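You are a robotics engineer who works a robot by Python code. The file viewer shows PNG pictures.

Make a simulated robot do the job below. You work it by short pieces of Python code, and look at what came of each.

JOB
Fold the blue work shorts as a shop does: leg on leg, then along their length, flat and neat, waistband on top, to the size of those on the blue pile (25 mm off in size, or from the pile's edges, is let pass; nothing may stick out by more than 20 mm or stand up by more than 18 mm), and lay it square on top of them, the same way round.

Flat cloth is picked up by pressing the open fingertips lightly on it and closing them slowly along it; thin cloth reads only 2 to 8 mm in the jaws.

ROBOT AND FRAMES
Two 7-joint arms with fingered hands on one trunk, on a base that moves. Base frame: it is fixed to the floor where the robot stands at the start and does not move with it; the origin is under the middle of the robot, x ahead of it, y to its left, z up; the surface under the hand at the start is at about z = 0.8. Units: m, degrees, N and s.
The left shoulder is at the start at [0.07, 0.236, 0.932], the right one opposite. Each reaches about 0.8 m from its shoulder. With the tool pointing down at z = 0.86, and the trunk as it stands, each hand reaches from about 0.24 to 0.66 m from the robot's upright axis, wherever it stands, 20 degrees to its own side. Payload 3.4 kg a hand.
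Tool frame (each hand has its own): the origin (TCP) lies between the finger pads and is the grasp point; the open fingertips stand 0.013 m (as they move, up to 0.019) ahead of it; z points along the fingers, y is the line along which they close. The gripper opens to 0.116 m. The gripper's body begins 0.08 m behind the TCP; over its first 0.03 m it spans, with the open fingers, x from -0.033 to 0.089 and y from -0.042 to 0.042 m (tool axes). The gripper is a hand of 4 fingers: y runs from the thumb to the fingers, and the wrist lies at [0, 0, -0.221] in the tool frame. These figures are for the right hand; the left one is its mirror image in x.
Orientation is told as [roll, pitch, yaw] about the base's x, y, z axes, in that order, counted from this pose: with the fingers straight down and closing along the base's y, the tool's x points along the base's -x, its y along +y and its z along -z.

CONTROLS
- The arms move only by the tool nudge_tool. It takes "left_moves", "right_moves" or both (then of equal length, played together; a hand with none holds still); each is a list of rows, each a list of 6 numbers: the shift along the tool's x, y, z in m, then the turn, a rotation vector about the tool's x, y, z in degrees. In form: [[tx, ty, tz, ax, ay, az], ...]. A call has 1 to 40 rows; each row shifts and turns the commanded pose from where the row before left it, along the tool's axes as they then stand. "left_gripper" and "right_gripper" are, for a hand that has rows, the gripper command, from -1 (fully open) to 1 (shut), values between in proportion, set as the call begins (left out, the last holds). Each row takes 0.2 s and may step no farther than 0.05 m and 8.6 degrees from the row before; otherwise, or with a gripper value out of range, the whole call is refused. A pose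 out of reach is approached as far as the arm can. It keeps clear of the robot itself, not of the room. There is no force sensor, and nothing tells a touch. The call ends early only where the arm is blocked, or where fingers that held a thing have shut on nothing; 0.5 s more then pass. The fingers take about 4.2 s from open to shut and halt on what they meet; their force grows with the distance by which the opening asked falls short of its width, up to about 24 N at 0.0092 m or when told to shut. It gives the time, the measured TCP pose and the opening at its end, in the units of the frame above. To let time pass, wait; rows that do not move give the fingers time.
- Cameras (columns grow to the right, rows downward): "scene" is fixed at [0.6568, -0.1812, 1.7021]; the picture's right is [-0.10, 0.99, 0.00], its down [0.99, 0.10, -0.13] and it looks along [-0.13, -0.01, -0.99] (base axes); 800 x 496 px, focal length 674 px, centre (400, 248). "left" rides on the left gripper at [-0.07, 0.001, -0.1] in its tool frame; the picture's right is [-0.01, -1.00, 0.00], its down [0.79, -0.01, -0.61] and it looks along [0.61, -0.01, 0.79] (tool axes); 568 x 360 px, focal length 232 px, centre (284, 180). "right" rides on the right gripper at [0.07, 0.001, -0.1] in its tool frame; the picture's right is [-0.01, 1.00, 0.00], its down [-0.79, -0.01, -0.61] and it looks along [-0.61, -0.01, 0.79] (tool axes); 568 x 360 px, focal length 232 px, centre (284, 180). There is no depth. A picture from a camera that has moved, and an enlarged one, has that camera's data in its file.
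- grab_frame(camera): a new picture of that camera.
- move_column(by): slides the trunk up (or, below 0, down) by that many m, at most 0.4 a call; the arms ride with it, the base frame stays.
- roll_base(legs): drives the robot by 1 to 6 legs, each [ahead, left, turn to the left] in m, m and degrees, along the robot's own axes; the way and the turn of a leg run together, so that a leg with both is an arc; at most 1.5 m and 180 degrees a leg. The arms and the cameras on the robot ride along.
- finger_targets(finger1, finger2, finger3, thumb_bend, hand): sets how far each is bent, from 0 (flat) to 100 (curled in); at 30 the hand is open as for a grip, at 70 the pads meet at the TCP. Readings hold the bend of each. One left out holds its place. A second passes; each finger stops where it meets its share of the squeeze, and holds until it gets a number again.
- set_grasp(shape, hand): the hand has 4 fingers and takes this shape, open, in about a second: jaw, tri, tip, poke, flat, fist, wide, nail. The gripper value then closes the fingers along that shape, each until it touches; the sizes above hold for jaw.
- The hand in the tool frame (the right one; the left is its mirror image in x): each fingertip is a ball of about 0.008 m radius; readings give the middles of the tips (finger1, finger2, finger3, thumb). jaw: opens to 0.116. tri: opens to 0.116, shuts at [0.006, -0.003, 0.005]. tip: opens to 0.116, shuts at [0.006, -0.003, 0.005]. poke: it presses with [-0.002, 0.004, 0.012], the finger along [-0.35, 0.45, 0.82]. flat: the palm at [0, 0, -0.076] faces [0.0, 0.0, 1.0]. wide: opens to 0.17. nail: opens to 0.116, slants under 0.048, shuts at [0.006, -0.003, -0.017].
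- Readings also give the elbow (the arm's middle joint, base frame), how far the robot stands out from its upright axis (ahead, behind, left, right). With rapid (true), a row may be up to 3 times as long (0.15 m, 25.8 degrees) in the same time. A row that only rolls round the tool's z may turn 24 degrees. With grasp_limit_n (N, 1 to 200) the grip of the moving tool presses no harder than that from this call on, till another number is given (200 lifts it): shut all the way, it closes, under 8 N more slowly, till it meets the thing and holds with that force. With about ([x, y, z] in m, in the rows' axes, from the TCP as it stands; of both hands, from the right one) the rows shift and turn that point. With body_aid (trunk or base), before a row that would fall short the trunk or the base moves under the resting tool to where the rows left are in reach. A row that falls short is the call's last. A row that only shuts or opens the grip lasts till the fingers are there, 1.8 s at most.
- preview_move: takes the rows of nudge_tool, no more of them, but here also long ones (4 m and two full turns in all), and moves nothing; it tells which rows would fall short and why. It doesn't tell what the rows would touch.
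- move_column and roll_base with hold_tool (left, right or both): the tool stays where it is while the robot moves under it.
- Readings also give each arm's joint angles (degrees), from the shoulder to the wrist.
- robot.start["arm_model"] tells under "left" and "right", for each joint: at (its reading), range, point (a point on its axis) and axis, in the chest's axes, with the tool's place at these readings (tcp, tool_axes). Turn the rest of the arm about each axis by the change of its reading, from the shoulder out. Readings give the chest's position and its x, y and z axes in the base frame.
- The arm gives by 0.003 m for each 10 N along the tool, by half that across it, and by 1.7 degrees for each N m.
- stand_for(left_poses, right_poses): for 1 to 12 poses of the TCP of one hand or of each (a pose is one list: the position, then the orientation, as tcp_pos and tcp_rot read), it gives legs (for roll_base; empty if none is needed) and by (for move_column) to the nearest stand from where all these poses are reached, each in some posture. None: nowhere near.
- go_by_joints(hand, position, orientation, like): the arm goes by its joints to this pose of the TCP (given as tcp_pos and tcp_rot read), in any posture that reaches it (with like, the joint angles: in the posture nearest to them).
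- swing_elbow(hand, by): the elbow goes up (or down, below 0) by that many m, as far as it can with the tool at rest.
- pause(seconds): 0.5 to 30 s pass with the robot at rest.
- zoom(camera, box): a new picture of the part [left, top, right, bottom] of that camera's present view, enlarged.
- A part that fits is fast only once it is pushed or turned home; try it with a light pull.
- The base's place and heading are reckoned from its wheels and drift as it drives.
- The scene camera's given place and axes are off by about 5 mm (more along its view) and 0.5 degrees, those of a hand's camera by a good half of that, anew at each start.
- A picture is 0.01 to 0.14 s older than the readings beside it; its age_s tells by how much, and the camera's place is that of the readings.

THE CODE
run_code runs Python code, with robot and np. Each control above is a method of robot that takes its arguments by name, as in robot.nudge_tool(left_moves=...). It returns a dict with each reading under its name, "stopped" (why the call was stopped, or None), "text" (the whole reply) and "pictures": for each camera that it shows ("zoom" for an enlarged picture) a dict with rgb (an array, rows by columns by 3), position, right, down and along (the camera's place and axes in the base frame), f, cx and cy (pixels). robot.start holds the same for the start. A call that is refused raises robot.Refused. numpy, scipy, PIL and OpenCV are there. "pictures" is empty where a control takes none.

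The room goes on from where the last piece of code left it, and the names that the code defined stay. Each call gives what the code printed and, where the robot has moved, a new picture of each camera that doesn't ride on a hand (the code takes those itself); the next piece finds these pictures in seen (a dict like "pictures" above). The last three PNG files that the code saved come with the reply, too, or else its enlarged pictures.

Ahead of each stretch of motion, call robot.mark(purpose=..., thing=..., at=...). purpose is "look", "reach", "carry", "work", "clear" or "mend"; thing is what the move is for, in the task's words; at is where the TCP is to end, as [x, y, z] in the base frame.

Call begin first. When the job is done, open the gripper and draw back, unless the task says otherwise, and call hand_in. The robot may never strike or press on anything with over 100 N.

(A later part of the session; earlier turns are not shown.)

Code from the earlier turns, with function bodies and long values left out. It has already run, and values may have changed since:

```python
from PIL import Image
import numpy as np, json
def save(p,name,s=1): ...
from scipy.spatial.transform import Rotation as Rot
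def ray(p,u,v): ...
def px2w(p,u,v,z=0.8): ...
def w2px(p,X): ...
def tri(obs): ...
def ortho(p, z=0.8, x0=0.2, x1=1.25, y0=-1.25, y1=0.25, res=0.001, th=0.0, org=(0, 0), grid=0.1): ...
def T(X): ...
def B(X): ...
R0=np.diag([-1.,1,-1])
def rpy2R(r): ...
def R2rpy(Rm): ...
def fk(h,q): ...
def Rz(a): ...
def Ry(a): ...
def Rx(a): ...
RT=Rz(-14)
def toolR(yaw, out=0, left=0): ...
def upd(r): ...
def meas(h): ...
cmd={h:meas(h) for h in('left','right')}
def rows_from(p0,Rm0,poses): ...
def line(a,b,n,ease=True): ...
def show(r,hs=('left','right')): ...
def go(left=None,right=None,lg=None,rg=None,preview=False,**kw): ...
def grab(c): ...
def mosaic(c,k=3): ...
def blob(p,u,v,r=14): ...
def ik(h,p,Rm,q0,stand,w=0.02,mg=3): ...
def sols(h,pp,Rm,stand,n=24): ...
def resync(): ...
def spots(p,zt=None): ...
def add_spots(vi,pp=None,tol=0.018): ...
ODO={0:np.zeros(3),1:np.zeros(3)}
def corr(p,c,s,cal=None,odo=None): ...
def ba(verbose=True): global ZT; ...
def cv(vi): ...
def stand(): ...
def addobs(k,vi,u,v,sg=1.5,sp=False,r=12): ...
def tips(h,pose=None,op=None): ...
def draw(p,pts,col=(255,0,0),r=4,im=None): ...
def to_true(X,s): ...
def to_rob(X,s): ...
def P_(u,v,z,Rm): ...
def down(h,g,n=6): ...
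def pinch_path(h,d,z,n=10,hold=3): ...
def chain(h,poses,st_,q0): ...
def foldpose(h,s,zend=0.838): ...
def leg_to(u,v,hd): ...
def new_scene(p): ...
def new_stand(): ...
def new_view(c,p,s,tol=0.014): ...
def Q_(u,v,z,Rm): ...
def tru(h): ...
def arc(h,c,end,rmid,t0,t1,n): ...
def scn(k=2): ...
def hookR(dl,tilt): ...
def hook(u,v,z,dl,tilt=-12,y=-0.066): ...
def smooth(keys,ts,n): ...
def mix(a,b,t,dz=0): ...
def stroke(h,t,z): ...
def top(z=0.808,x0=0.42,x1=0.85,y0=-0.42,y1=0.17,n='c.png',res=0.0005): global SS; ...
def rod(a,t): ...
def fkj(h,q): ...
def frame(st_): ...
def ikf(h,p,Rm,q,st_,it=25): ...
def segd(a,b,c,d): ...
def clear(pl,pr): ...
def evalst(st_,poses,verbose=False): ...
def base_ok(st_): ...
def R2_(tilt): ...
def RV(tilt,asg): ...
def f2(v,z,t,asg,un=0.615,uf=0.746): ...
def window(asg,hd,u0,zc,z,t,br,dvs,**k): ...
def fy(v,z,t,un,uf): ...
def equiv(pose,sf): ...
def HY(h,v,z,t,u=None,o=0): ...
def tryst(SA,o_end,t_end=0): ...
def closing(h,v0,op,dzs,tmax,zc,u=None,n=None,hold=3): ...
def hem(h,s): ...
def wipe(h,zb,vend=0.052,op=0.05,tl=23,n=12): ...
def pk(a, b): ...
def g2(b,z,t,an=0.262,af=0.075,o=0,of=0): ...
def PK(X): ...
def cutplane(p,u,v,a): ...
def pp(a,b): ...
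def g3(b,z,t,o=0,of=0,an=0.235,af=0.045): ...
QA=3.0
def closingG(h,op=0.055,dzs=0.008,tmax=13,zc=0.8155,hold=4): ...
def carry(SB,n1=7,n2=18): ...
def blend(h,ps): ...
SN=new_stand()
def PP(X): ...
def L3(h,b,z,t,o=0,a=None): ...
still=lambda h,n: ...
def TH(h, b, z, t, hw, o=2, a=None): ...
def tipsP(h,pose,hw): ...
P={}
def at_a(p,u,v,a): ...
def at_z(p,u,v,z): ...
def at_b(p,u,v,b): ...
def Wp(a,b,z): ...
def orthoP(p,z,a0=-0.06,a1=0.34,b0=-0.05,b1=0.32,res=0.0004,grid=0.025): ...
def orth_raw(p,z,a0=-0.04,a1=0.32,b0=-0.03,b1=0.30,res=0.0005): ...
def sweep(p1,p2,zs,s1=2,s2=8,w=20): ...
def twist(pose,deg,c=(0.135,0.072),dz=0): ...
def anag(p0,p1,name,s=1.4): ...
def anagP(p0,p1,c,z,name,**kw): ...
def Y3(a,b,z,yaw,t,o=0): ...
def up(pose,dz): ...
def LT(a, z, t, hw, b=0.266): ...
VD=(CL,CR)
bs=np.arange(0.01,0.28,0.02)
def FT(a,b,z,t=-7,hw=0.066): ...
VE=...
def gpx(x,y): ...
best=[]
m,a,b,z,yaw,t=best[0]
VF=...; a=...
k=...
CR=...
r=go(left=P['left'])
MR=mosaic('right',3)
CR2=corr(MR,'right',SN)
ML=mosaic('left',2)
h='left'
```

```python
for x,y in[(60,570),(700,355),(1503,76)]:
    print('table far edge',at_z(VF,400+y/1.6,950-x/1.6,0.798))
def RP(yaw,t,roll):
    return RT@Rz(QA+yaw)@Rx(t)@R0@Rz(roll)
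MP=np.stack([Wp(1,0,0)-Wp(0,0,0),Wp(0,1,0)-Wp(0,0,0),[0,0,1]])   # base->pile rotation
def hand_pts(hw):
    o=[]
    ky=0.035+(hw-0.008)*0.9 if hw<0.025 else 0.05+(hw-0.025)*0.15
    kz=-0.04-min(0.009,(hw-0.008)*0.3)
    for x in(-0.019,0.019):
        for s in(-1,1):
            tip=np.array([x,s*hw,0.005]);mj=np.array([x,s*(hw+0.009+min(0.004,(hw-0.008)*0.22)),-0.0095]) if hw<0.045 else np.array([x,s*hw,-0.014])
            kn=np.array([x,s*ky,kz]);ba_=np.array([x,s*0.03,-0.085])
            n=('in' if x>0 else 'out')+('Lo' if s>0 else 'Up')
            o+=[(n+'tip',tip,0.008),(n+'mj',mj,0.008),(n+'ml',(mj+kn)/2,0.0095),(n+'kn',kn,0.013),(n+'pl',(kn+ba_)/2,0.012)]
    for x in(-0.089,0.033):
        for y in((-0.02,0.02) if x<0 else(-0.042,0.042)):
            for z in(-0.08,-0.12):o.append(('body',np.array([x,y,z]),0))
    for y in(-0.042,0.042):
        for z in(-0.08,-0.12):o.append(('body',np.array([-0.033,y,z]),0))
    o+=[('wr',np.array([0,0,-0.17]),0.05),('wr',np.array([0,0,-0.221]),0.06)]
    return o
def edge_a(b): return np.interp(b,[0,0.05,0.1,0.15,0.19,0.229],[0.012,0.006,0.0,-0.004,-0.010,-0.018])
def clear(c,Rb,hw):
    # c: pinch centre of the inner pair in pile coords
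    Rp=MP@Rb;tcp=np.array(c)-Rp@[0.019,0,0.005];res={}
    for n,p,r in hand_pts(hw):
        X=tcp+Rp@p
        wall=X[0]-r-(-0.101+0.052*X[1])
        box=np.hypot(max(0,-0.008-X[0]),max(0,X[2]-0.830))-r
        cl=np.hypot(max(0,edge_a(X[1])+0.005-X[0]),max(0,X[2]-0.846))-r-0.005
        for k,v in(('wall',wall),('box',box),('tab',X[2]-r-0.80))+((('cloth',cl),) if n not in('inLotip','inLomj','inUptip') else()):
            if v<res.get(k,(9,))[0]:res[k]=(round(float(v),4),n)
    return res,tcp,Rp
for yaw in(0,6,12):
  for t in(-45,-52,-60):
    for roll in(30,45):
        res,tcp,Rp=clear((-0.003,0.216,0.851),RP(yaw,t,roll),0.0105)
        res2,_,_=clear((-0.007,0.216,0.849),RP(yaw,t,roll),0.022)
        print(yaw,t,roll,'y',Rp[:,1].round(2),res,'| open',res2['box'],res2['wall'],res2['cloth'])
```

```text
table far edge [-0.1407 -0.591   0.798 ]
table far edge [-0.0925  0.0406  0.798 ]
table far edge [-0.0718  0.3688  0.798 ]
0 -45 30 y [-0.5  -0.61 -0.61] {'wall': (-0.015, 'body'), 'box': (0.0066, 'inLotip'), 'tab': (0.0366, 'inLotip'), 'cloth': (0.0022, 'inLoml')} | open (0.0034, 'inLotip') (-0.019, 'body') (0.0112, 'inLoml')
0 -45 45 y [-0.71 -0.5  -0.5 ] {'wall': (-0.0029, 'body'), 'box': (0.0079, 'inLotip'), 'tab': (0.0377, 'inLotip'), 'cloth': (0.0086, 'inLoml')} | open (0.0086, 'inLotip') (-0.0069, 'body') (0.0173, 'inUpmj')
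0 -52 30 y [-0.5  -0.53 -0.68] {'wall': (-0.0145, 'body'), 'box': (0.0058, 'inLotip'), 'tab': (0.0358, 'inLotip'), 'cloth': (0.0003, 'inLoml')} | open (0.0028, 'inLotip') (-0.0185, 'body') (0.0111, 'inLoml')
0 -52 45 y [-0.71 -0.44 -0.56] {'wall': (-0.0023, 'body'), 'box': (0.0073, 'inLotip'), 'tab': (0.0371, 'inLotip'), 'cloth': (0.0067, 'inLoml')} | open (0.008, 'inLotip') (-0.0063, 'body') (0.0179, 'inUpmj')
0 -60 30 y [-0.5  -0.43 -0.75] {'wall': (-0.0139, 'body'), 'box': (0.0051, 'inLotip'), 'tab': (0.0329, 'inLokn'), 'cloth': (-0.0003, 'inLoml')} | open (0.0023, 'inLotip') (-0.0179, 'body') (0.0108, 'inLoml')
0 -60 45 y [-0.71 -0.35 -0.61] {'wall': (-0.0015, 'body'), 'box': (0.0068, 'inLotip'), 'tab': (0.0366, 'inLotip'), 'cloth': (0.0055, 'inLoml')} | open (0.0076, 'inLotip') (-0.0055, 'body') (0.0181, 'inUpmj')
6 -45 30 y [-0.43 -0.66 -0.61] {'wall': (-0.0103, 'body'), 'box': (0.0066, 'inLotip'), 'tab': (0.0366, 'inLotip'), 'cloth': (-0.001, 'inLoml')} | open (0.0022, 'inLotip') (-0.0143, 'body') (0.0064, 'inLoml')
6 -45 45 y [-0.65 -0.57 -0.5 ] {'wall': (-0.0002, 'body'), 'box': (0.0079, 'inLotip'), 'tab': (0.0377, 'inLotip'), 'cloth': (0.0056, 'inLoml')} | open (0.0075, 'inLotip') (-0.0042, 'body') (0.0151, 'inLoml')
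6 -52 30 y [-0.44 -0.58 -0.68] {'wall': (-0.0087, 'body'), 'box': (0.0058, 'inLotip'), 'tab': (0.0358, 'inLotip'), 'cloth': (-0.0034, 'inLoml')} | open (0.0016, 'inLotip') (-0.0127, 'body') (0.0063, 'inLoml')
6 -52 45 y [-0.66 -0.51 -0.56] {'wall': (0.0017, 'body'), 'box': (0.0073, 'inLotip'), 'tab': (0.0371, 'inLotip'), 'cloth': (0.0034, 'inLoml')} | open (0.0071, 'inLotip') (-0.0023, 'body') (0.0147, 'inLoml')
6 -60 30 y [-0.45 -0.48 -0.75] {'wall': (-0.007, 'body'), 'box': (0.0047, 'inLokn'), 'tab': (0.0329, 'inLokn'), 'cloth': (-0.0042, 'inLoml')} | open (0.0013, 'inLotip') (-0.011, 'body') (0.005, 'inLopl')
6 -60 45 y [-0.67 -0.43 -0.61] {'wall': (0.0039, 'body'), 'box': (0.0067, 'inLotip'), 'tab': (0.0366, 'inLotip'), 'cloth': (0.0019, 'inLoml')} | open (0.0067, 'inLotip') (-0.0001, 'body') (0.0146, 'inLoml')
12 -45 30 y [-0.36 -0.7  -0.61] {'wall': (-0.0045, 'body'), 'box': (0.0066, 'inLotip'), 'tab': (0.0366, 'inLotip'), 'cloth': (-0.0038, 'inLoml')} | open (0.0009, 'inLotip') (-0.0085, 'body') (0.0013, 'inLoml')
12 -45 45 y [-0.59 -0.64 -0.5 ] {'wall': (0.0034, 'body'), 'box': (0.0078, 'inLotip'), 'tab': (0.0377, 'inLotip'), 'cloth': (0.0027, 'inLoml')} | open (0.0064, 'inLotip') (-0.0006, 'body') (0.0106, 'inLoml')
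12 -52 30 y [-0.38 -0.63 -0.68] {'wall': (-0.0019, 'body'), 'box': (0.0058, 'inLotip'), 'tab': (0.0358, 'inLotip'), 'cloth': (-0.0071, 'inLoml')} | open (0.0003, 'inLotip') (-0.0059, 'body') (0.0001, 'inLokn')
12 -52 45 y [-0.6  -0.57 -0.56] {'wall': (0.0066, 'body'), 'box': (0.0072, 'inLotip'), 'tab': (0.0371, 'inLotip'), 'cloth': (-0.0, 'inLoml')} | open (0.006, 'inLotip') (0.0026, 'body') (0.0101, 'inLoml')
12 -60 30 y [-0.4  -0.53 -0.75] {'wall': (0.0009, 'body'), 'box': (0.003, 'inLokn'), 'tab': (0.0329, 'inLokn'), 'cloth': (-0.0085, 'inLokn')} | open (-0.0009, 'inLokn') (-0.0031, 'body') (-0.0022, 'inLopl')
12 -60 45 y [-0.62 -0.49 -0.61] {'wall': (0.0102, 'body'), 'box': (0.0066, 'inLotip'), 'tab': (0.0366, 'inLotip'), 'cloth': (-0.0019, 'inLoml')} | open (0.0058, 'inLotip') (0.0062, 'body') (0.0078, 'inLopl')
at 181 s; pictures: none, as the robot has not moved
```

```python
def clearB(c,Rb,hw):
    Rp=MP@Rb;tcp=np.array(c)-Rp@[-0.019,0,0.005];res={}
    for n,p,r in hand_pts(hw):
        n=n.replace('in','#').replace('out','in').replace('#','out').replace('Lo','#').replace('Up','Lo').replace('#','Up')
        X=tcp+Rp@p
        wall=X[0]-r-(-0.101+0.052*X[1])
        box=np.hypot(max(0,-0.008-X[0]),max(0,X[2]-0.830))-r
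        cl=np.hypot(max(0,edge_a(X[1])+0.005-X[0]),max(0,X[2]-0.846))-r-0.005
        for k,v in(('wall',wall),('box',box))+((('body',X[2]-0.846),) if n=='body' else())+((('cloth',cl),) if n not in('inLotip','inLomj','inUptip','body') else()):
            if v<res.get(k,(9,))[0]:res[k]=(round(float(v),4),n)
    return res,tcp,Rp
for yaw in(-10,-5,0):
  for t in(-45,-52,-58):
    for roll in(22,30,38):
        res,tcp,Rp=clearB((-0.003,0.216,0.851),RP(yaw,t,roll-180),0.0105)
        res2,_,_=clearB((-0.007,0.216,0.849),RP(yaw,t,roll-180),0.022)
        w=tcp-0.221*Rp[:,2];d=np.linalg.norm(np.r_[pp(*w[:2]),w[2]]-[0.547,-0.232,1.097])
        print(yaw,t,roll,'n',Rp[:,1].round(2),res,'| open',res2['box'][0],res2['wall'][0],res2['cloth'][0],'reach %.3f'%d)
```

```text
-10 -45 22 n [0.48 0.58 0.66] {'wall': (-0.0097, 'wr'), 'box': (0.0061, 'inLotip'), 'cloth': (0.0043, 'inLoml'), 'body': (0.0334, 'body')} | open 0.0027 -0.0137 0.0141 reach 0.612
-10 -45 30 n [0.6  0.52 0.61] {'wall': (-0.0083, 'wr'), 'box': (0.0066, 'inLotip'), 'cloth': (0.0076, 'inLoml'), 'body': (0.0281, 'body')} | open 0.0054 -0.0123 0.0185 reach 0.611
-10 -45 38 n [0.7  0.44 0.56] {'wall': (-0.0067, 'wr'), 'box': (0.0073, 'inLotip'), 'cloth': (0.0107, 'inLoml'), 'body': (0.0235, 'body')} | open 0.008 -0.0107 0.0192 reach 0.610
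-10 -52 22 n [0.47 0.5  0.73] {'wall': (-0.012, 'wr'), 'box': (0.0053, 'inLotip'), 'cloth': (0.003, 'inLoml'), 'body': (0.0221, 'body')} | open 0.0017 -0.016 0.0138 reach 0.608
-10 -52 30 n [0.58 0.44 0.68] {'wall': (-0.0107, 'wr'), 'box': (0.0059, 'inLotip'), 'cloth': (0.0063, 'inLoml'), 'body': (0.0161, 'body')} | open 0.0045 -0.0147 0.0182 reach 0.607
-10 -52 38 n [0.69 0.37 0.62] {'wall': (-0.009, 'wr'), 'box': (0.0067, 'inLotip'), 'cloth': (0.0093, 'inLoml'), 'body': (0.011, 'body')} | open 0.0072 -0.013 0.0201 reach 0.606
-10 -58 22 n [0.45 0.42 0.79] {'wall': (-0.0137, 'wr'), 'box': (0.0047, 'inLotip'), 'cloth': (0.0026, 'inLoml'), 'body': (0.0121, 'body')} | open 0.0012 -0.0177 0.0134 reach 0.607
-10 -58 30 n [0.57 0.37 0.73] {'wall': (-0.0124, 'wr'), 'box': (0.0053, 'inLotip'), 'cloth': (0.0058, 'inLoml'), 'body': (0.0057, 'body')} | open 0.0039 -0.0164 0.0179 reach 0.606
-10 -58 38 n [0.68 0.3  0.67] {'wall': (-0.0108, 'wr'), 'box': (0.0061, 'inLotip'), 'cloth': (0.0086, 'inLoml'), 'body': (0.0001, 'body')} | open 0.0066 -0.0148 0.0205 reach 0.605
-5 -45 22 n [0.43 0.62 0.66] {'wall': (0.0037, 'wr'), 'box': (0.0061, 'inLotip'), 'cloth': (0.0015, 'inLoml'), 'body': (0.0334, 'body')} | open 0.0016 -0.0003 0.0103 reach 0.599
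-5 -45 30 n [0.55 0.57 0.61] {'wall': (0.0049, 'wr'), 'box': (0.0066, 'inLotip'), 'cloth': (0.005, 'inLoml'), 'body': (0.0281, 'body')} | open 0.0044 0.0009 0.0149 reach 0.598
-5 -45 38 n [0.66 0.5  0.56] {'wall': (0.0064, 'wr'), 'box': (0.0073, 'inLotip'), 'cloth': (0.0082, 'inLoml'), 'body': (0.0235, 'body')} | open 0.0071 0.0024 0.0191 reach 0.598
-5 -52 22 n [0.42 0.54 0.73] {'wall': (0.003, 'wr'), 'box': (0.0053, 'inLotip'), 'cloth': (-0.0001, 'inLoml'), 'body': (0.0221, 'body')} | open 0.0008 -0.001 0.0101 reach 0.594
-5 -52 30 n [0.54 0.49 0.68] {'wall': (0.0042, 'wr'), 'box': (0.0059, 'inLotip'), 'cloth': (0.0034, 'inLoml'), 'body': (0.0161, 'body')} | open 0.0037 0.0002 0.0148 reach 0.593
-5 -52 38 n [0.66 0.43 0.62] {'wall': (0.0057, 'wr'), 'box': (0.0066, 'inLotip'), 'cloth': (0.0066, 'inLoml'), 'body': (0.011, 'body')} | open 0.0064 0.0017 0.0189 reach 0.592
-5 -58 22 n [0.42 0.46 0.79] {'wall': (0.0025, 'wr'), 'box': (0.0047, 'inLotip'), 'cloth': (-0.0005, 'inLoml'), 'body': (0.0121, 'body')} | open 0.0003 -0.0015 0.0098 reach 0.592
-5 -58 30 n [0.54 0.41 0.73] {'wall': (0.0037, 'wr'), 'box': (0.0053, 'inLotip'), 'cloth': (0.0028, 'inLoml'), 'body': (0.0057, 'body')} | open 0.0032 -0.0003 0.0145 reach 0.591
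-5 -58 38 n [0.65 0.36 0.67] {'wall': (0.0052, 'wr'), 'box': (0.0061, 'inLotip'), 'cloth': (0.0059, 'inLoml'), 'body': (0.0001, 'body')} | open 0.006 0.0012 0.0187 reach 0.590
0 -45 22 n [0.37 0.66 0.66] {'wall': (0.0172, 'wr'), 'box': (0.0061, 'inLotip'), 'cloth': (-0.0013, 'inLoml'), 'body': (0.0334, 'body')} | open 0.0006 0.0132 0.0063 reach 0.587
0 -45 30 n [0.5  0.61 0.61] {'wall': (0.0183, 'wr'), 'box': (0.0066, 'inLotip'), 'cloth': (0.0022, 'inLoml'), 'body': (0.0281, 'body')} | open 0.0034 0.0143 0.0112 reach 0.586
0 -45 38 n [0.62 0.56 0.56] {'wall': (0.0197, 'wr'), 'box': (0.0072, 'inLotip'), 'cloth': (0.0057, 'inLoml'), 'body': (0.0235, 'body')} | open 0.0062 0.0128 0.0157 reach 0.586
0 -52 22 n [0.37 0.57 0.73] {'wall': (0.0182, 'wr'), 'box': (0.0053, 'inLotip'), 'cloth': (-0.0033, 'inLoml'), 'body': (0.0221, 'body')} | open -0.0002 0.0142 0.0062 reach 0.580
0 -52 30 n [0.5  0.53 0.68] {'wall': (0.0193, 'wr'), 'box': (0.0058, 'inLotip'), 'cloth': (0.0003, 'inLoml'), 'body': (0.0161, 'body')} | open 0.0028 0.0153 0.0111 reach 0.579
0 -52 38 n [0.62 0.49 0.62] {'wall': (0.0207, 'wr'), 'box': (0.0066, 'inLotip'), 'cloth': (0.0038, 'inLoml'), 'body': (0.011, 'body')} | open 0.0056 0.013 0.0155 reach 0.579
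0 -58 22 n [0.37 0.49 0.79] {'wall': (0.0189, 'wr'), 'box': (0.0047, 'inLotip'), 'cloth': (-0.0037, 'inLoml'), 'body': (0.0121, 'body')} | open -0.0006 0.0149 0.006 reach 0.577
0 -58 30 n [0.5  0.46 0.73] {'wall': (0.02, 'wr'), 'box': (0.0053, 'inLotip'), 'cloth': (-0.0003, 'inLoml'), 'body': (0.0057, 'body')} | open 0.0024 0.0158 0.0109 reach 0.576
0 -58 38 n [0.62 0.42 0.67] {'wall': (0.0214, 'wr'), 'box': (0.0061, 'inLotip'), 'cloth': (0.003, 'inLoml'), 'body': (0.0001, 'body')} | open 0.0053 0.0131 0.0154 reach 0.575
at 181 s; pictures: none, as the robot has not moved
```

```python
for yaw in(14,17,20):
  for t in(-52,-58):
    for roll in(48,52,56):
        res,tcp,Rp=clear((0.0,0.218,0.8485),RP(yaw,t,roll),0.0105)
        res2,_,_=clear(np.array([-0.028,0.207,0.833])-0.022*Rp[:,1],RP(yaw,t,roll),0.022)
        print(yaw,t,roll,'y',Rp[:,1].round(2),{k:v for k,v in res.items() if k!='tab'},'| pre',res2['box'][0],res2['wall'][0],res2['cloth'][0],res2['tab'][0])
```

```text
14 -52 48 y [-0.62 -0.58 -0.53] {'wall': (0.0138, 'body'), 'box': (0.005, 'inLotip'), 'cloth': (-0.0039, 'inLoml')} | pre 0.0122 -0.0007 0.0125 0.025
14 -52 52 y [-0.67 -0.56 -0.49] {'wall': (0.0174, 'body'), 'box': (0.0054, 'inLotip'), 'cloth': (-0.0021, 'inLoml')} | pre 0.0122 0.0041 0.0101 0.025
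14 -52 56 y [-0.72 -0.53 -0.44] {'wall': (0.0214, 'body'), 'box': (0.0059, 'inLotip'), 'cloth': (-0.0003, 'inLoml')} | pre 0.0122 0.0093 0.0076 0.025
14 -58 48 y [-0.64 -0.52 -0.57] {'wall': (0.0169, 'body'), 'box': (0.0045, 'inLotip'), 'cloth': (-0.0054, 'inLoml')} | pre 0.0122 0.0029 0.0128 0.025
14 -58 52 y [-0.69 -0.51 -0.52] {'wall': (0.0207, 'body'), 'box': (0.005, 'inLotip'), 'cloth': (-0.0038, 'inLoml')} | pre 0.0122 0.0078 0.011 0.025
14 -58 56 y [-0.73 -0.49 -0.47] {'wall': (0.0249, 'body'), 'box': (0.0055, 'inLotip'), 'cloth': (-0.0021, 'inLoml')} | pre 0.0122 0.013 0.0083 0.025
17 -52 48 y [-0.59 -0.61 -0.53] {'wall': (0.0165, 'body'), 'box': (0.005, 'inLotip'), 'cloth': (-0.0055, 'inLoml')} | pre 0.0122 0.0014 0.0125 0.025
17 -52 52 y [-0.64 -0.59 -0.49] {'wall': (0.0198, 'body'), 'box': (0.0054, 'inLotip'), 'cloth': (-0.0036, 'inLoml')} | pre 0.0122 0.0059 0.0101 0.025
17 -52 56 y [-0.69 -0.57 -0.44] {'wall': (0.0236, 'body'), 'box': (0.0059, 'inLotip'), 'cloth': (-0.0018, 'inLoml')} | pre 0.0122 0.0108 0.0076 0.025
17 -58 48 y [-0.61 -0.56 -0.57] {'wall': (0.0202, 'body'), 'box': (0.0045, 'inLotip'), 'cloth': (-0.0074, 'inLoml')} | pre 0.0122 0.0055 0.0098 0.025
17 -58 52 y [-0.66 -0.54 -0.52] {'wall': (0.0237, 'body'), 'box': (0.005, 'inLotip'), 'cloth': (-0.0056, 'inLoml')} | pre 0.0122 0.0102 0.0109 0.025
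17 -58 56 y [-0.71 -0.53 -0.47] {'wall': (0.0277, 'body'), 'box': (0.0055, 'inLotip'), 'cloth': (-0.0038, 'inLoml')} | pre 0.0122 0.0152 0.0083 0.025
20 -52 48 y [-0.56 -0.64 -0.53] {'wall': (0.0194, 'body'), 'box': (0.005, 'inLotip'), 'cloth': (-0.0069, 'inLoml')} | pre 0.0122 0.0035 0.0116 0.025
20 -52 52 y [-0.61 -0.63 -0.49] {'wall': (0.0225, 'body'), 'box': (0.0054, 'inLotip'), 'cloth': (-0.005, 'inLoml')} | pre 0.0122 0.0078 0.0101 0.025
20 -52 56 y [-0.66 -0.61 -0.44] {'wall': (0.026, 'body'), 'box': (0.0059, 'inLotip'), 'cloth': (-0.0032, 'inLoml')} | pre 0.0122 0.0125 0.0076 0.025
20 -58 48 y [-0.58 -0.59 -0.57] {'wall': (0.0237, 'body'), 'box': (0.0045, 'inLotip'), 'cloth': (-0.0093, 'inLoml')} | pre 0.0121 0.0083 0.0069 0.025
20 -58 52 y [-0.63 -0.58 -0.52] {'wall': (0.0269, 'body'), 'box': (0.005, 'inLotip'), 'cloth': (-0.0074, 'inLoml')} | pre 0.0122 0.0127 0.0081 0.025
20 -58 56 y [-0.68 -0.56 -0.47] {'wall': (0.0306, 'body'), 'box': (0.0055, 'inLotip'), 'cloth': (-0.0056, 'inLoml')} | pre 0.0122 0.0175 0.0083 0.025
at 181 s; pictures: none, as the robot has not moved
```

```python
RF=RP(14,-56,54);RFp=MP@RF
def PB(tcp,Rb): return Q_(*pp(tcp[0],tcp[1]),tcp[2],Rb)
def by_low(low,hw,Rb=RF):
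    Rp=MP@Rb;return PB(np.array(low)-Rp@[0.019,hw,0.005],Rb)
def chk(pose,hw):
    Rb=Rot.from_rotvec([0,0,ODO[SN][2]]).as_matrix()@pose[1];Rp=MP@Rb;tcp=PP(to_true(pose[0],SN))
    res,_,_=clear(tcp+Rp@[0.019,0,0.005],Rb,hw);return tcp,{k:v for k,v in res.items() if k!='tab'}
k=[cmd['left'],FT(0.045,-0.008,0.865,-10),PB((0.045,0.085,0.925),RP(3,-20,12)),PB((0.022,0.16,0.925),RP(10,-44,40)),by_low((-0.023,0.207,0.865),0.023),by_low((-0.027,0.207,0.8335),0.023)]
P['left']=smooth(k,[0,0.4,1.2,2.4,3.6,4.6],23)
for i,q in enumerate(P['left']):
    print(i,*chk(q,max(0.023,0.066-i*0.2*0.014)))
r=go(left=P['left']+[by_low((-0.007,0.212,0.843),0.0105),by_low((0.002,0.231,0.848),0.0105)],preview=True)
```

```text
0 [0.044  0.0592 0.8698] {'wall': (0.0526, 'body'), 'box': (0.0154, 'outLotip'), 'cloth': (-0.0056, 'outLotip')}
1 [0.045  0.0561 0.8814] {'wall': (0.0538, 'body'), 'box': (0.0275, 'outLotip'), 'cloth': (0.0065, 'outLotip')}
2 [0.0456 0.059  0.8946] {'wall': (0.0557, 'body'), 'box': (0.0384, 'inLotip'), 'cloth': (0.018, 'outLotip')}
3 [0.046  0.0662 0.9089] {'wall': (0.056, 'body'), 'box': (0.0507, 'inLotip'), 'cloth': (0.0309, 'outLotip')}
4 [0.0459 0.0755 0.9203] {'wall': (0.0552, 'body'), 'box': (0.0603, 'inLotip'), 'cloth': (0.0413, 'outLotip')}
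5 [0.045 0.085 0.925] {'wall': (0.0537, 'body'), 'box': (0.0636, 'inLotip'), 'cloth': (0.0453, 'outLotip')}
6 [0.043  0.0952 0.925 ] {'wall': (0.0534, 'body'), 'box': (0.0611, 'inLotip'), 'cloth': (0.0451, 'outLotip')}
7 [0.0398 0.1073 0.925 ] {'wall': (0.0519, 'body'), 'box': (0.0592, 'inLotip'), 'cloth': (0.0456, 'outLotip')}
8 [0.0358 0.1207 0.925 ] {'wall': (0.0496, 'body'), 'box': (0.0578, 'inLotip'), 'cloth': (0.0466, 'outLotip')}
9 [0.0314 0.1344 0.925 ] {'wall': (0.047, 'body'), 'box': (0.0568, 'inLotip'), 'cloth': (0.0484, 'outLotip')}
10 [0.0267 0.1478 0.925 ] {'wall': (0.0441, 'body'), 'box': (0.0563, 'inLotip'), 'cloth': (0.0509, 'outLotip')}
11 [0.022 0.16  0.925] {'wall': (0.0413, 'body'), 'box': (0.0562, 'inLotip'), 'cloth': (0.0502, 'inLoml')}
12 [0.016  0.1723 0.9234] {'wall': (0.0375, 'body'), 'box': (0.0555, 'inLotip'), 'cloth': (0.0479, 'inLoml')}
13 [0.008  0.1857 0.919 ] {'wall': (0.0316, 'body'), 'box': (0.0522, 'inLotip'), 'cloth': (0.0429, 'inLoml')}
14 [-0.0007  0.1987  0.9128] {'wall': (0.0251, 'body'), 'box': (0.047, 'inLotip'), 'cloth': (0.0372, 'inLoml')}
15 [-0.0089  0.2098  0.9056] {'wall': (0.0192, 'body'), 'box': (0.041, 'inLotip'), 'cloth': (0.0321, 'inLoml')}
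16 [-0.0154  0.2175  0.8983] {'wall': (0.0153, 'body'), 'box': (0.0351, 'inLotip'), 'cloth': (0.0278, 'inLoml')}
17 [-0.0187  0.2205  0.8917] {'wall': (0.0148, 'body'), 'box': (0.03, 'inLotip'), 'cloth': (0.0246, 'inLoml')}
18 [-0.02    0.2205  0.8858] {'wall': (0.0135, 'body'), 'box': (0.0253, 'inLotip'), 'cloth': (0.0217, 'inLoml')}
19 [-0.0211  0.2205  0.8796] {'wall': (0.0124, 'body'), 'box': (0.0207, 'inLotip'), 'cloth': (0.0194, 'inLoml')}
20 [-0.0219  0.2205  0.8733] {'wall': (0.0116, 'body'), 'box': (0.0166, 'inLotip'), 'cloth': (0.0177, 'inLoml')}
21 [-0.0225  0.2205  0.8668] {'wall': (0.011, 'body'), 'box': (0.0133, 'inLotip'), 'cloth': (0.0171, 'inLoml')}
22 [-0.0227  0.2205  0.8602] {'wall': (0.0108, 'body'), 'box': (0.0113, 'inLotip'), 'cloth': (0.011, 'inUpmj')}
every row is in reach
left fingertips at the last pose, as now bent (base frame): [[0.927, -0.886, 0.846], [0.903, -0.872, 0.821], [0.8, -0.923, 0.886], [0.823, -0.939, 0.91]]
at 181 s; pictures: scene
```

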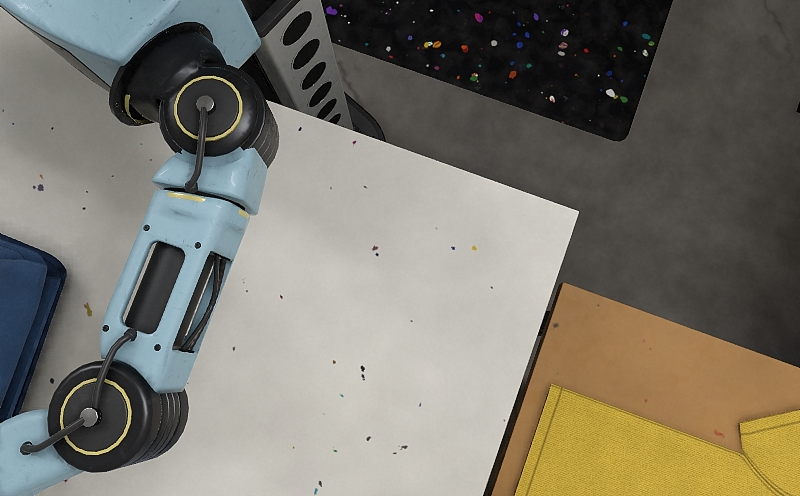

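```python
k=[cmd['left'],FT(0.045,-0.013,0.846,-10),FT(0.046,-0.014,0.875,-11),PB((0.045,0.085,0.925),RP(3,-20,12)),PB((0.022,0.16,0.925),RP(10,-44,40)),by_low((-0.023,0.207,0.865),0.023),by_low((-0.027,0.207,0.8335),0.023)]
P['left']=smooth(k,[0,0.3,0.7,1.4,2.5,3.6,4.6],23)
robot.mark(purpose='reach',thing='far waistband corner of the blue work shorts',at=[float(x) for x in P['left'][-1][0]])
r=go(left=P['left'],lg=0.47)
ML=mosaic('left',2);save(ML,'l.png',1.4);CL=corr(ML,'left',SN)
z=robot.zoom(camera='right',box=[140,50,290,250])['pictures']['zoom'];ZR=corr(z,'right',SN)
Image.fromarray((255*(z['rgb']/255.)**0.7).astype(np.uint8)).rotate(-90,expand=True).resize((900,1420),Image.LANCZOS).save('zr.png')
h='left';print(PP(to_true(meas(h)[0],SN)),[PP(to_true(t,SN)) for t in tips(h)],PP(CL['position']))
```

```text
t 185.6 stopped None
left T [ 1.0747 -0.6469  0.8604] err mm [0.7 2.  0.2] rot err [-0.1 -0.  -0.1] open 0.0312 bend [59.0, 60.0, 60.0, 59.0] q [71.9, 22.2, -78.2, 55.4, -78.5, 32.5, -88.2] elbow [ 0.8097 -0.2464  1.024 ]
right T [ 0.7741 -0.6935  1.0606] err mm [-0.1  1.5  0.6] rot err [ 0.1  0.1 -0. ] open 0.1152 bend [29.0, 30.0, 30.0, 31.0] q [134.8, 46.7, -106.2, 119.4, 104.1, -76.1, -125.0] elbow [ 0.4554 -0.8923  1.241 ]
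base T [ 0.3982 -0.4275] -20.799999999999997 chest [0.2851, -0.5091, 1.1001] [0.0024, -0.002, 1.0]
[-0.0236  0.2185  0.8604] [array([-0.0541,  0.2161,  0.8591]), array([-0.0279,  0.2053,  0.833 ]), array([0.0047, 0.2283, 0.8554]), array([-0.0198,  0.2385,  0.8813])] [-0.0524  0.1577  0.9653]
at 186 s; pictures: scene, l.png, zr.png
```

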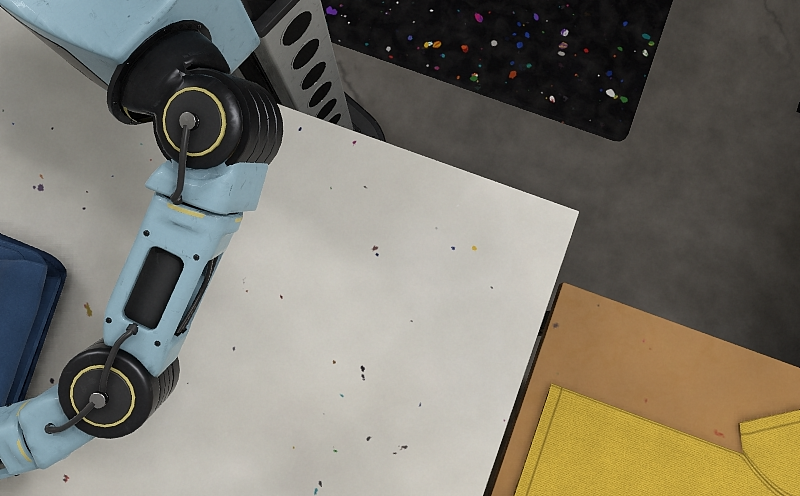

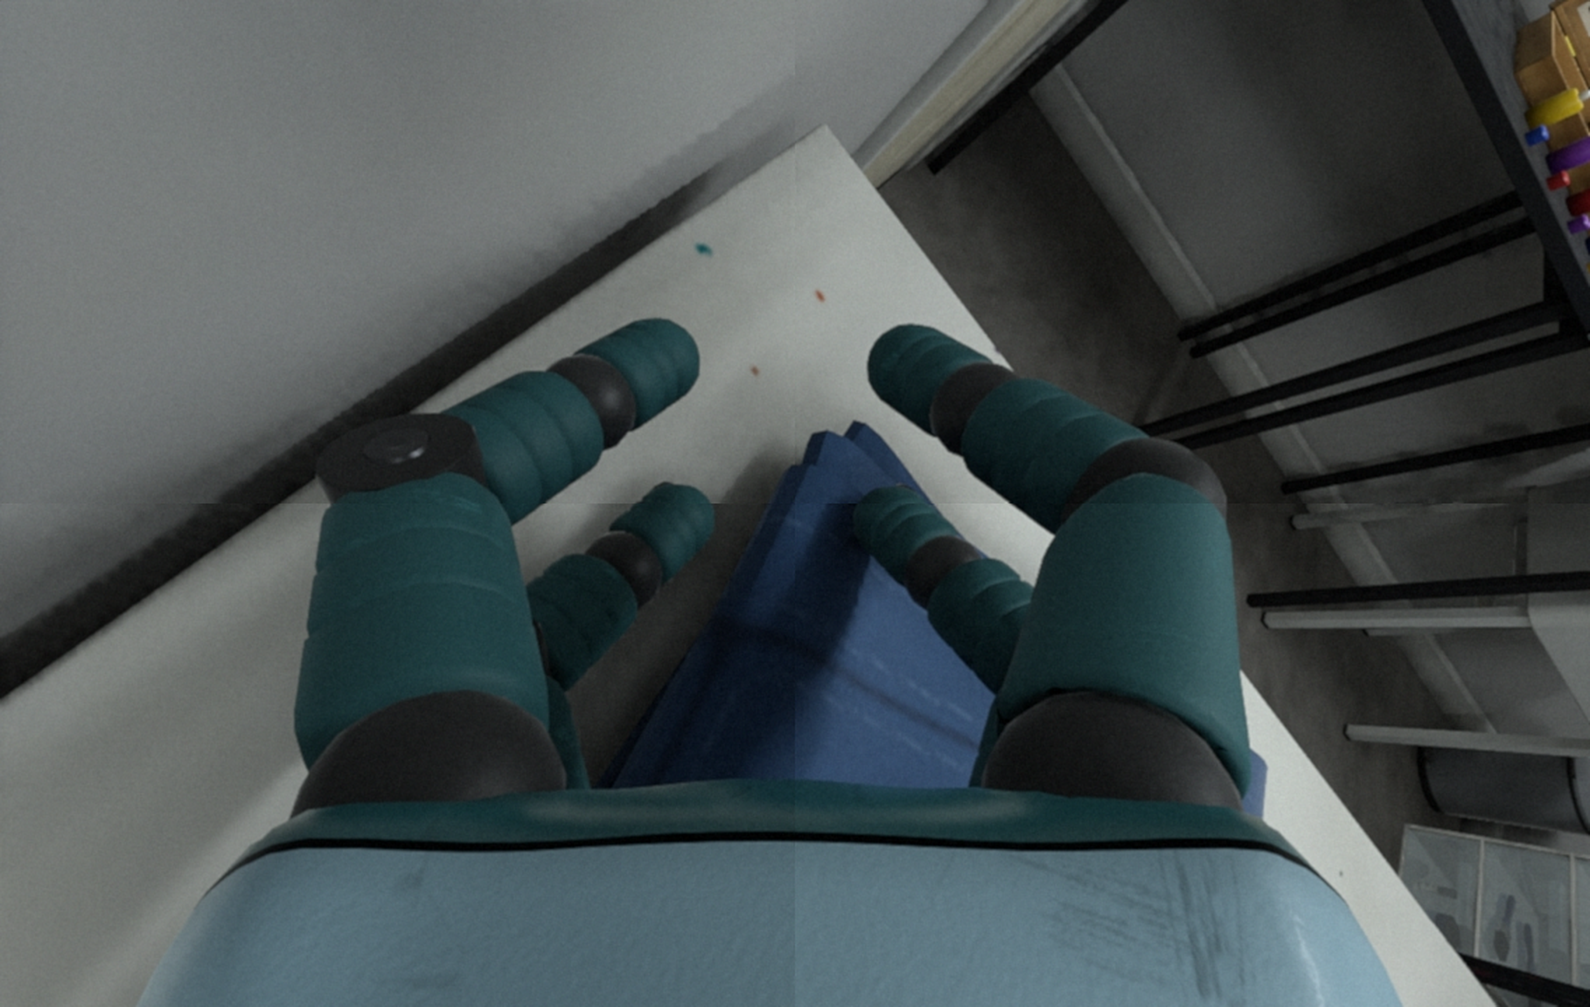

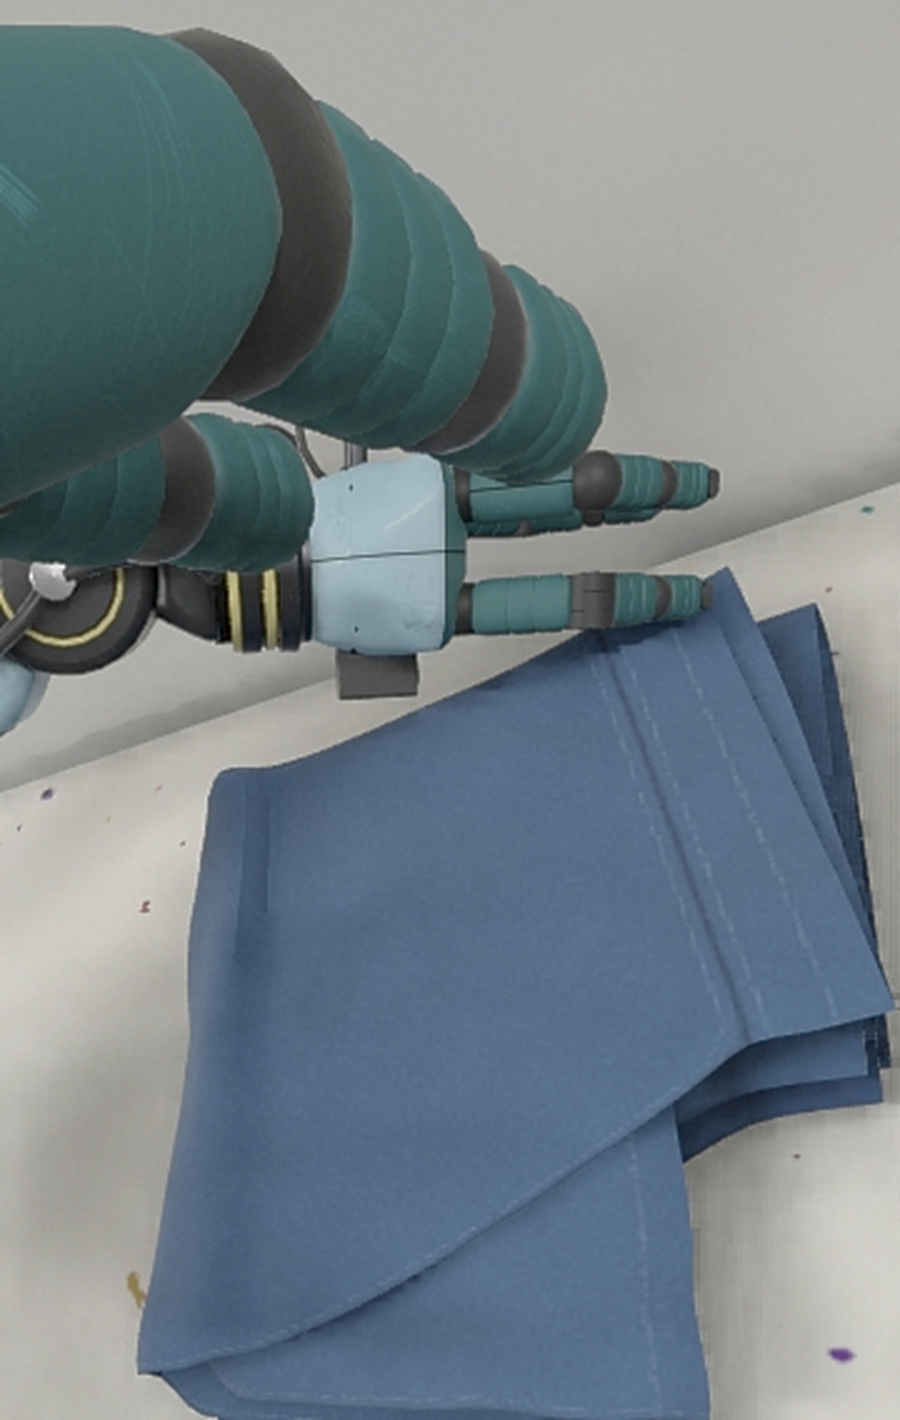

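```python
s=1/1.4;s3=1.5/1.4
for n,obs in dict(outer=[(CL,791*s,467*s),(VD[0],1277*s3,124*s3)],inner=[(CL,812*s,434*s),(VD[0],1310*s3,123*s3)],seam=[(CL,716*s,618*s),(VD[0],1138*s3,143*s3)]).items():
    X,e=tri(obs);print(n,PP(X),e)
for u,v in[(791,467),(752,548),(716,618),(670,690)]:
    print([at_z(CL,u*s,v*s,z) for z in(0.835,0.84,0.845)])
print('lower ball',at_z(CL,682*s,518*s,0.833),'upper ball',at_z(CL,886*s,520*s,0.8554))
im=ML['rgb'][270:570,380:760];im=(255*(im/255.)**0.55).astype(np.uint8);Image.fromarray(im).resize((1330,1050),Image.BICUBIC).save('e.png')
```

```text
outer [-0.0176  0.2381  0.8327] [array([1.4, 0.1]), array([-0.8, -1.6])]
inner [-0.0173  0.2525  0.8281] [array([ 1.2, -0. ]), array([-0.8, -1.3])]
seam [-0.012   0.1965  0.8339] [array([-1.7, -0.2]), array([0.6, 1.8])]
[array([-0.0186,  0.2363,  0.835 ]), array([-0.0199,  0.2333,  0.84  ]), array([-0.0212,  0.2303,  0.845 ])]
[array([-0.0145,  0.214 ,  0.835 ]), array([-0.016 ,  0.2119,  0.84  ]), array([-0.0175,  0.2097,  0.845 ])]
[array([-0.0118,  0.1965,  0.835 ]), array([-0.0134,  0.195 ,  0.84  ]), array([-0.015 ,  0.1935,  0.845 ])]
[array([-0.0109,  0.1791,  0.835 ]), array([-0.0125,  0.1783,  0.84  ]), array([-0.0141,  0.1775,  0.845 ])]
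lower ball [-0.0307  0.209   0.833 ] upper ball [0.0002 0.2313 0.8554]
at 186 s; pictures: e.png
```

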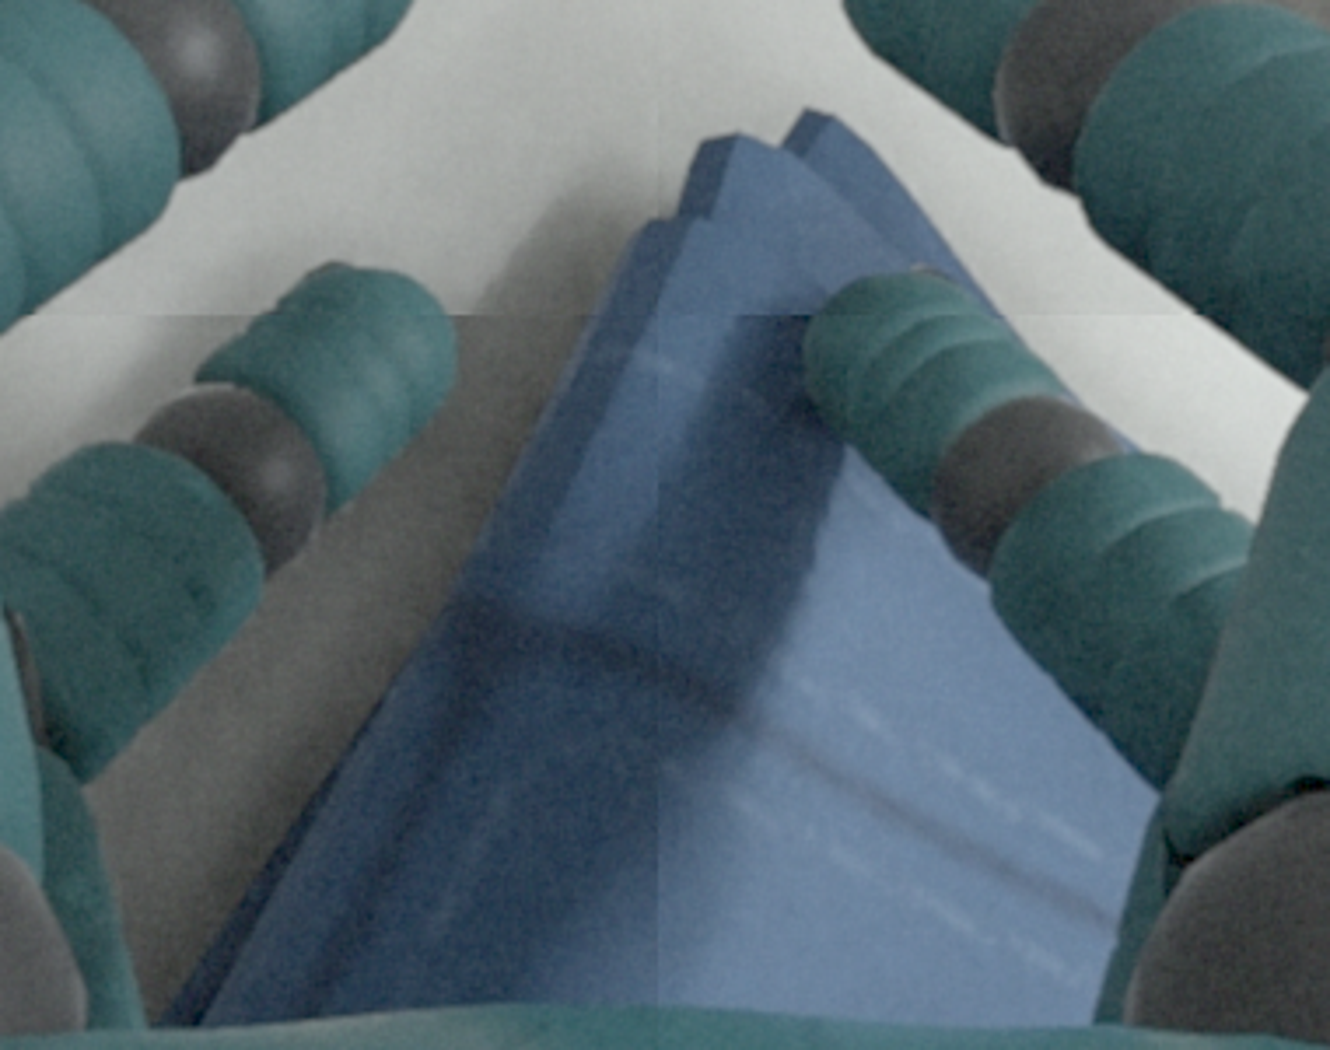

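```python
k=[cmd['left'],by_low((-0.0175,0.208,0.8305),0.0235),by_low((-0.0145,0.208,0.836),0.0235),by_low((-0.0085,0.208,0.8415),0.0235)]
P['left']=smooth(k,[0,0.6,1.0,1.6],8)
r=go(left=P['left'])
z=robot.zoom(camera='left',box=[190,130,380,280])['pictures']['zoom'];z['rgb']=(255*(z['rgb']/255.)**0.6).astype(np.uint8);save(z,'zl.png',2.4)
z=robot.zoom(camera='right',box=[170,90,250,200])['pictures']['zoom']
Image.fromarray((255*(z['rgb']/255.)**0.7).astype(np.uint8)).rotate(-90,expand=True).resize((720,1136),Image.LANCZOS).save('zr.png')
h='left';print([PP(to_true(t,SN)) for t in tips(h)])
```

```text
t 188.2 stopped None
left T [ 1.0557 -0.6499  0.8685] err mm [0.4 1.9 0. ] rot err [-0.1  0.1 -0.1] open 0.0312 bend [59.0, 59.0, 60.0, 59.0] q [73.5, 25.4, -81.7, 63.5, -83.3, 30.4, -78.9] elbow [ 0.8123 -0.2324  1.03  ]
right T [ 0.7741 -0.6935  1.0606] err mm [-0.1  1.5  0.6] rot err [ 0.1  0.1 -0. ] open 0.1152 bend [29.0, 30.0, 30.0, 31.0] q [134.8, 46.7, -106.2, 119.4, 104.1, -76.1, -125.1] elbow [ 0.4554 -0.8923  1.241 ]
base T [ 0.3982 -0.4275] -20.799999999999997 chest [0.2851, -0.5091, 1.1001] [0.0024, -0.002, 1.0]
[array([-0.0348,  0.2174,  0.8672]), array([-0.0086,  0.2066,  0.8411]), array([0.0239, 0.2296, 0.8635]), array([-0.0006,  0.2398,  0.8894])]
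at 188 s; pictures: scene, zl.png, zr.png
```

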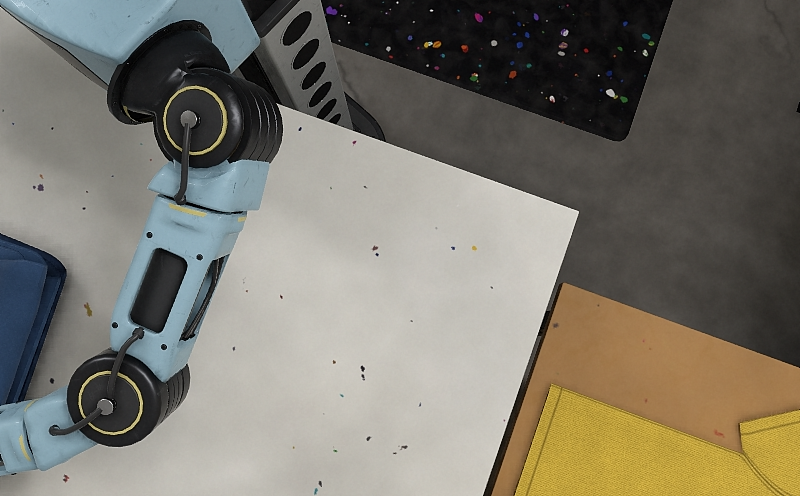

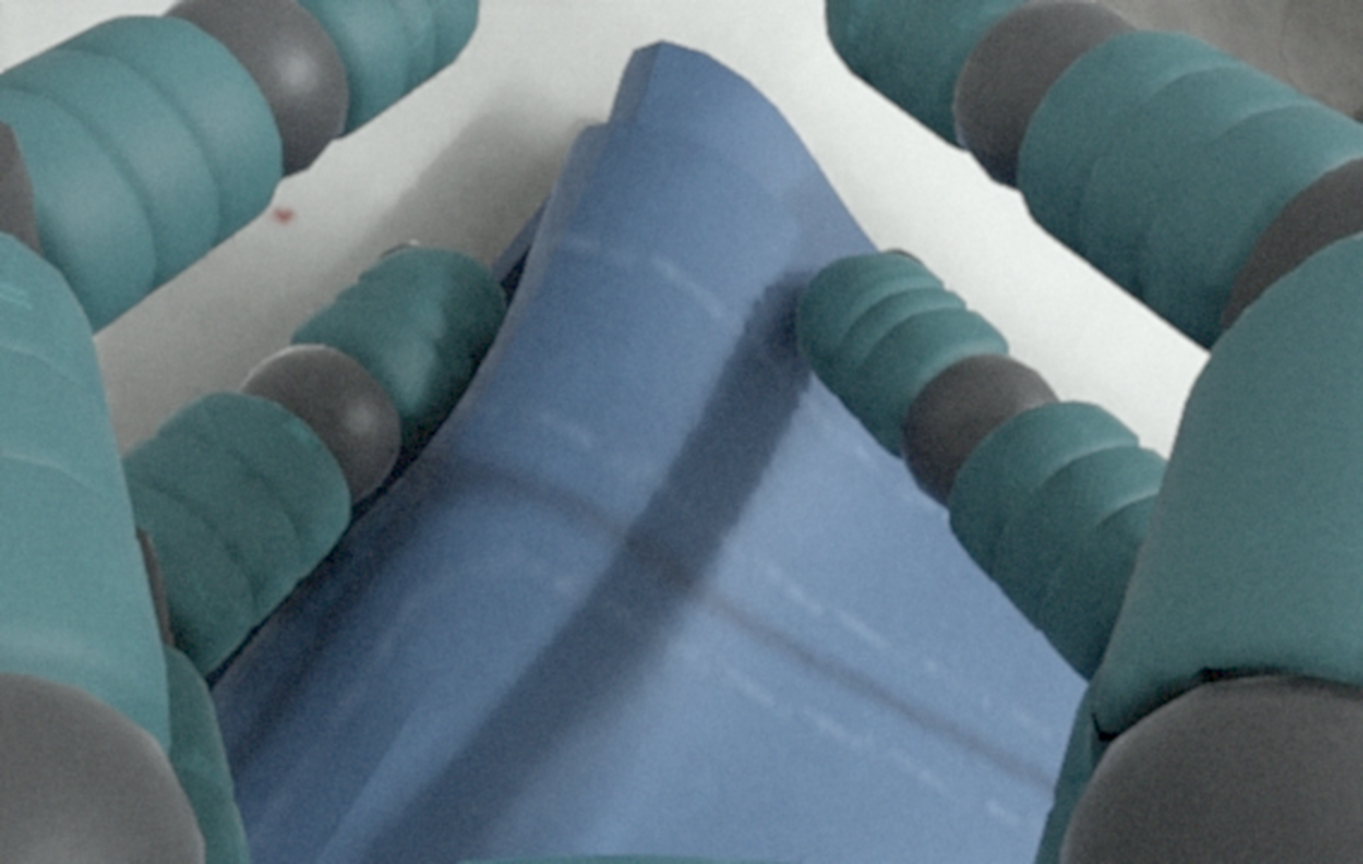

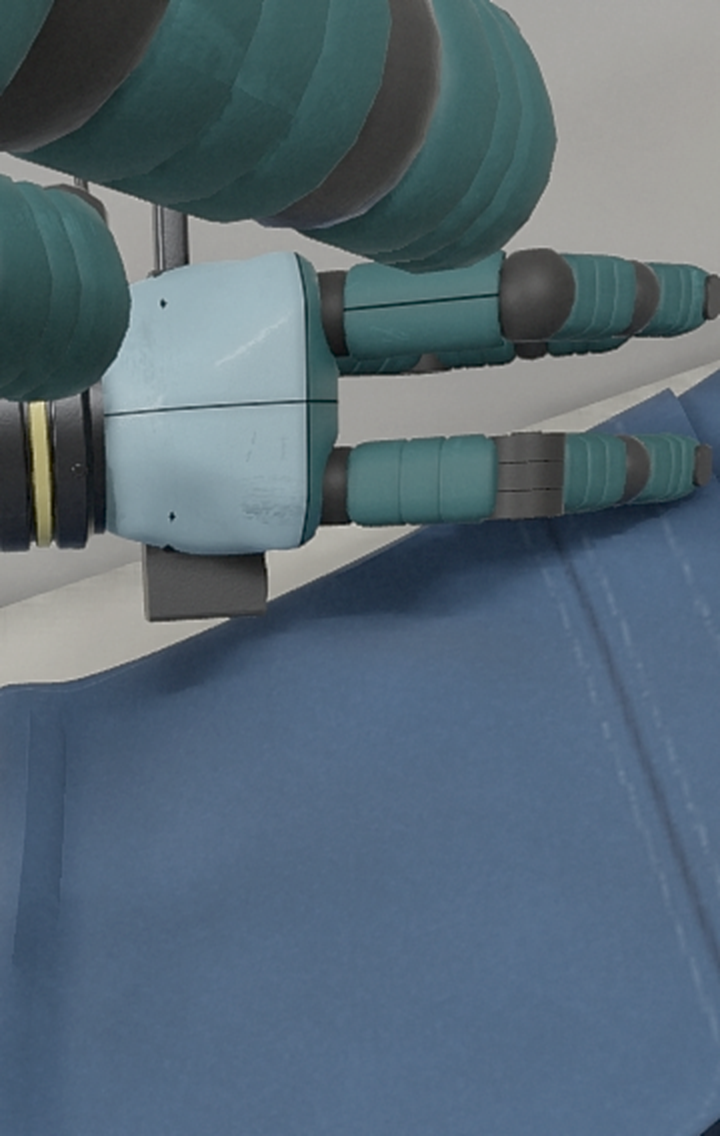

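```python
MR=mosaic('right',3);CR3=corr(MR,'right',SN)
kw=dict(a0=-0.05,a1=0.22,b0=0.1,b1=0.30,res=0.00025)
Image.fromarray(np.hstack([orthoP(VF,0.842,**kw),orthoP(CR3,0.842,**kw)])).save('o.png')
z=robot.zoom(camera='left',box=[190,130,380,280])['pictures']['zoom'];ZL=corr(z,'left',SN)
for n,(u,v) in dict(inner=(660,42),outer=(607,124),stitch=(535,243),seam=(430,465)).items():
    print(n,[at_z(ZL,u/2.4,v/2.4,zz) for zz in(0.845,0.85,0.855,0.86)])
```

```text
inner [array([-0.013 ,  0.2525,  0.845 ]), array([-0.0138,  0.2489,  0.85  ]), array([-0.0145,  0.2453,  0.855 ]), array([-0.0153,  0.2416,  0.86  ])]
outer [array([-0.0117,  0.2393,  0.845 ]), array([-0.0125,  0.2362,  0.85  ]), array([-0.0133,  0.2331,  0.855 ]), array([-0.0142,  0.2299,  0.86  ])]
stitch [array([-0.0095,  0.2222,  0.845 ]), array([-0.0105,  0.2197,  0.85  ]), array([-0.0114,  0.2173,  0.855 ]), array([-0.0123,  0.2148,  0.86  ])]
seam [array([-0.0037,  0.1962,  0.845 ]), array([-0.0049,  0.1948,  0.85  ]), array([-0.006 ,  0.1933,  0.855 ]), array([-0.0072,  0.1919,  0.86  ])]
at 188 s; pictures: o.png
```

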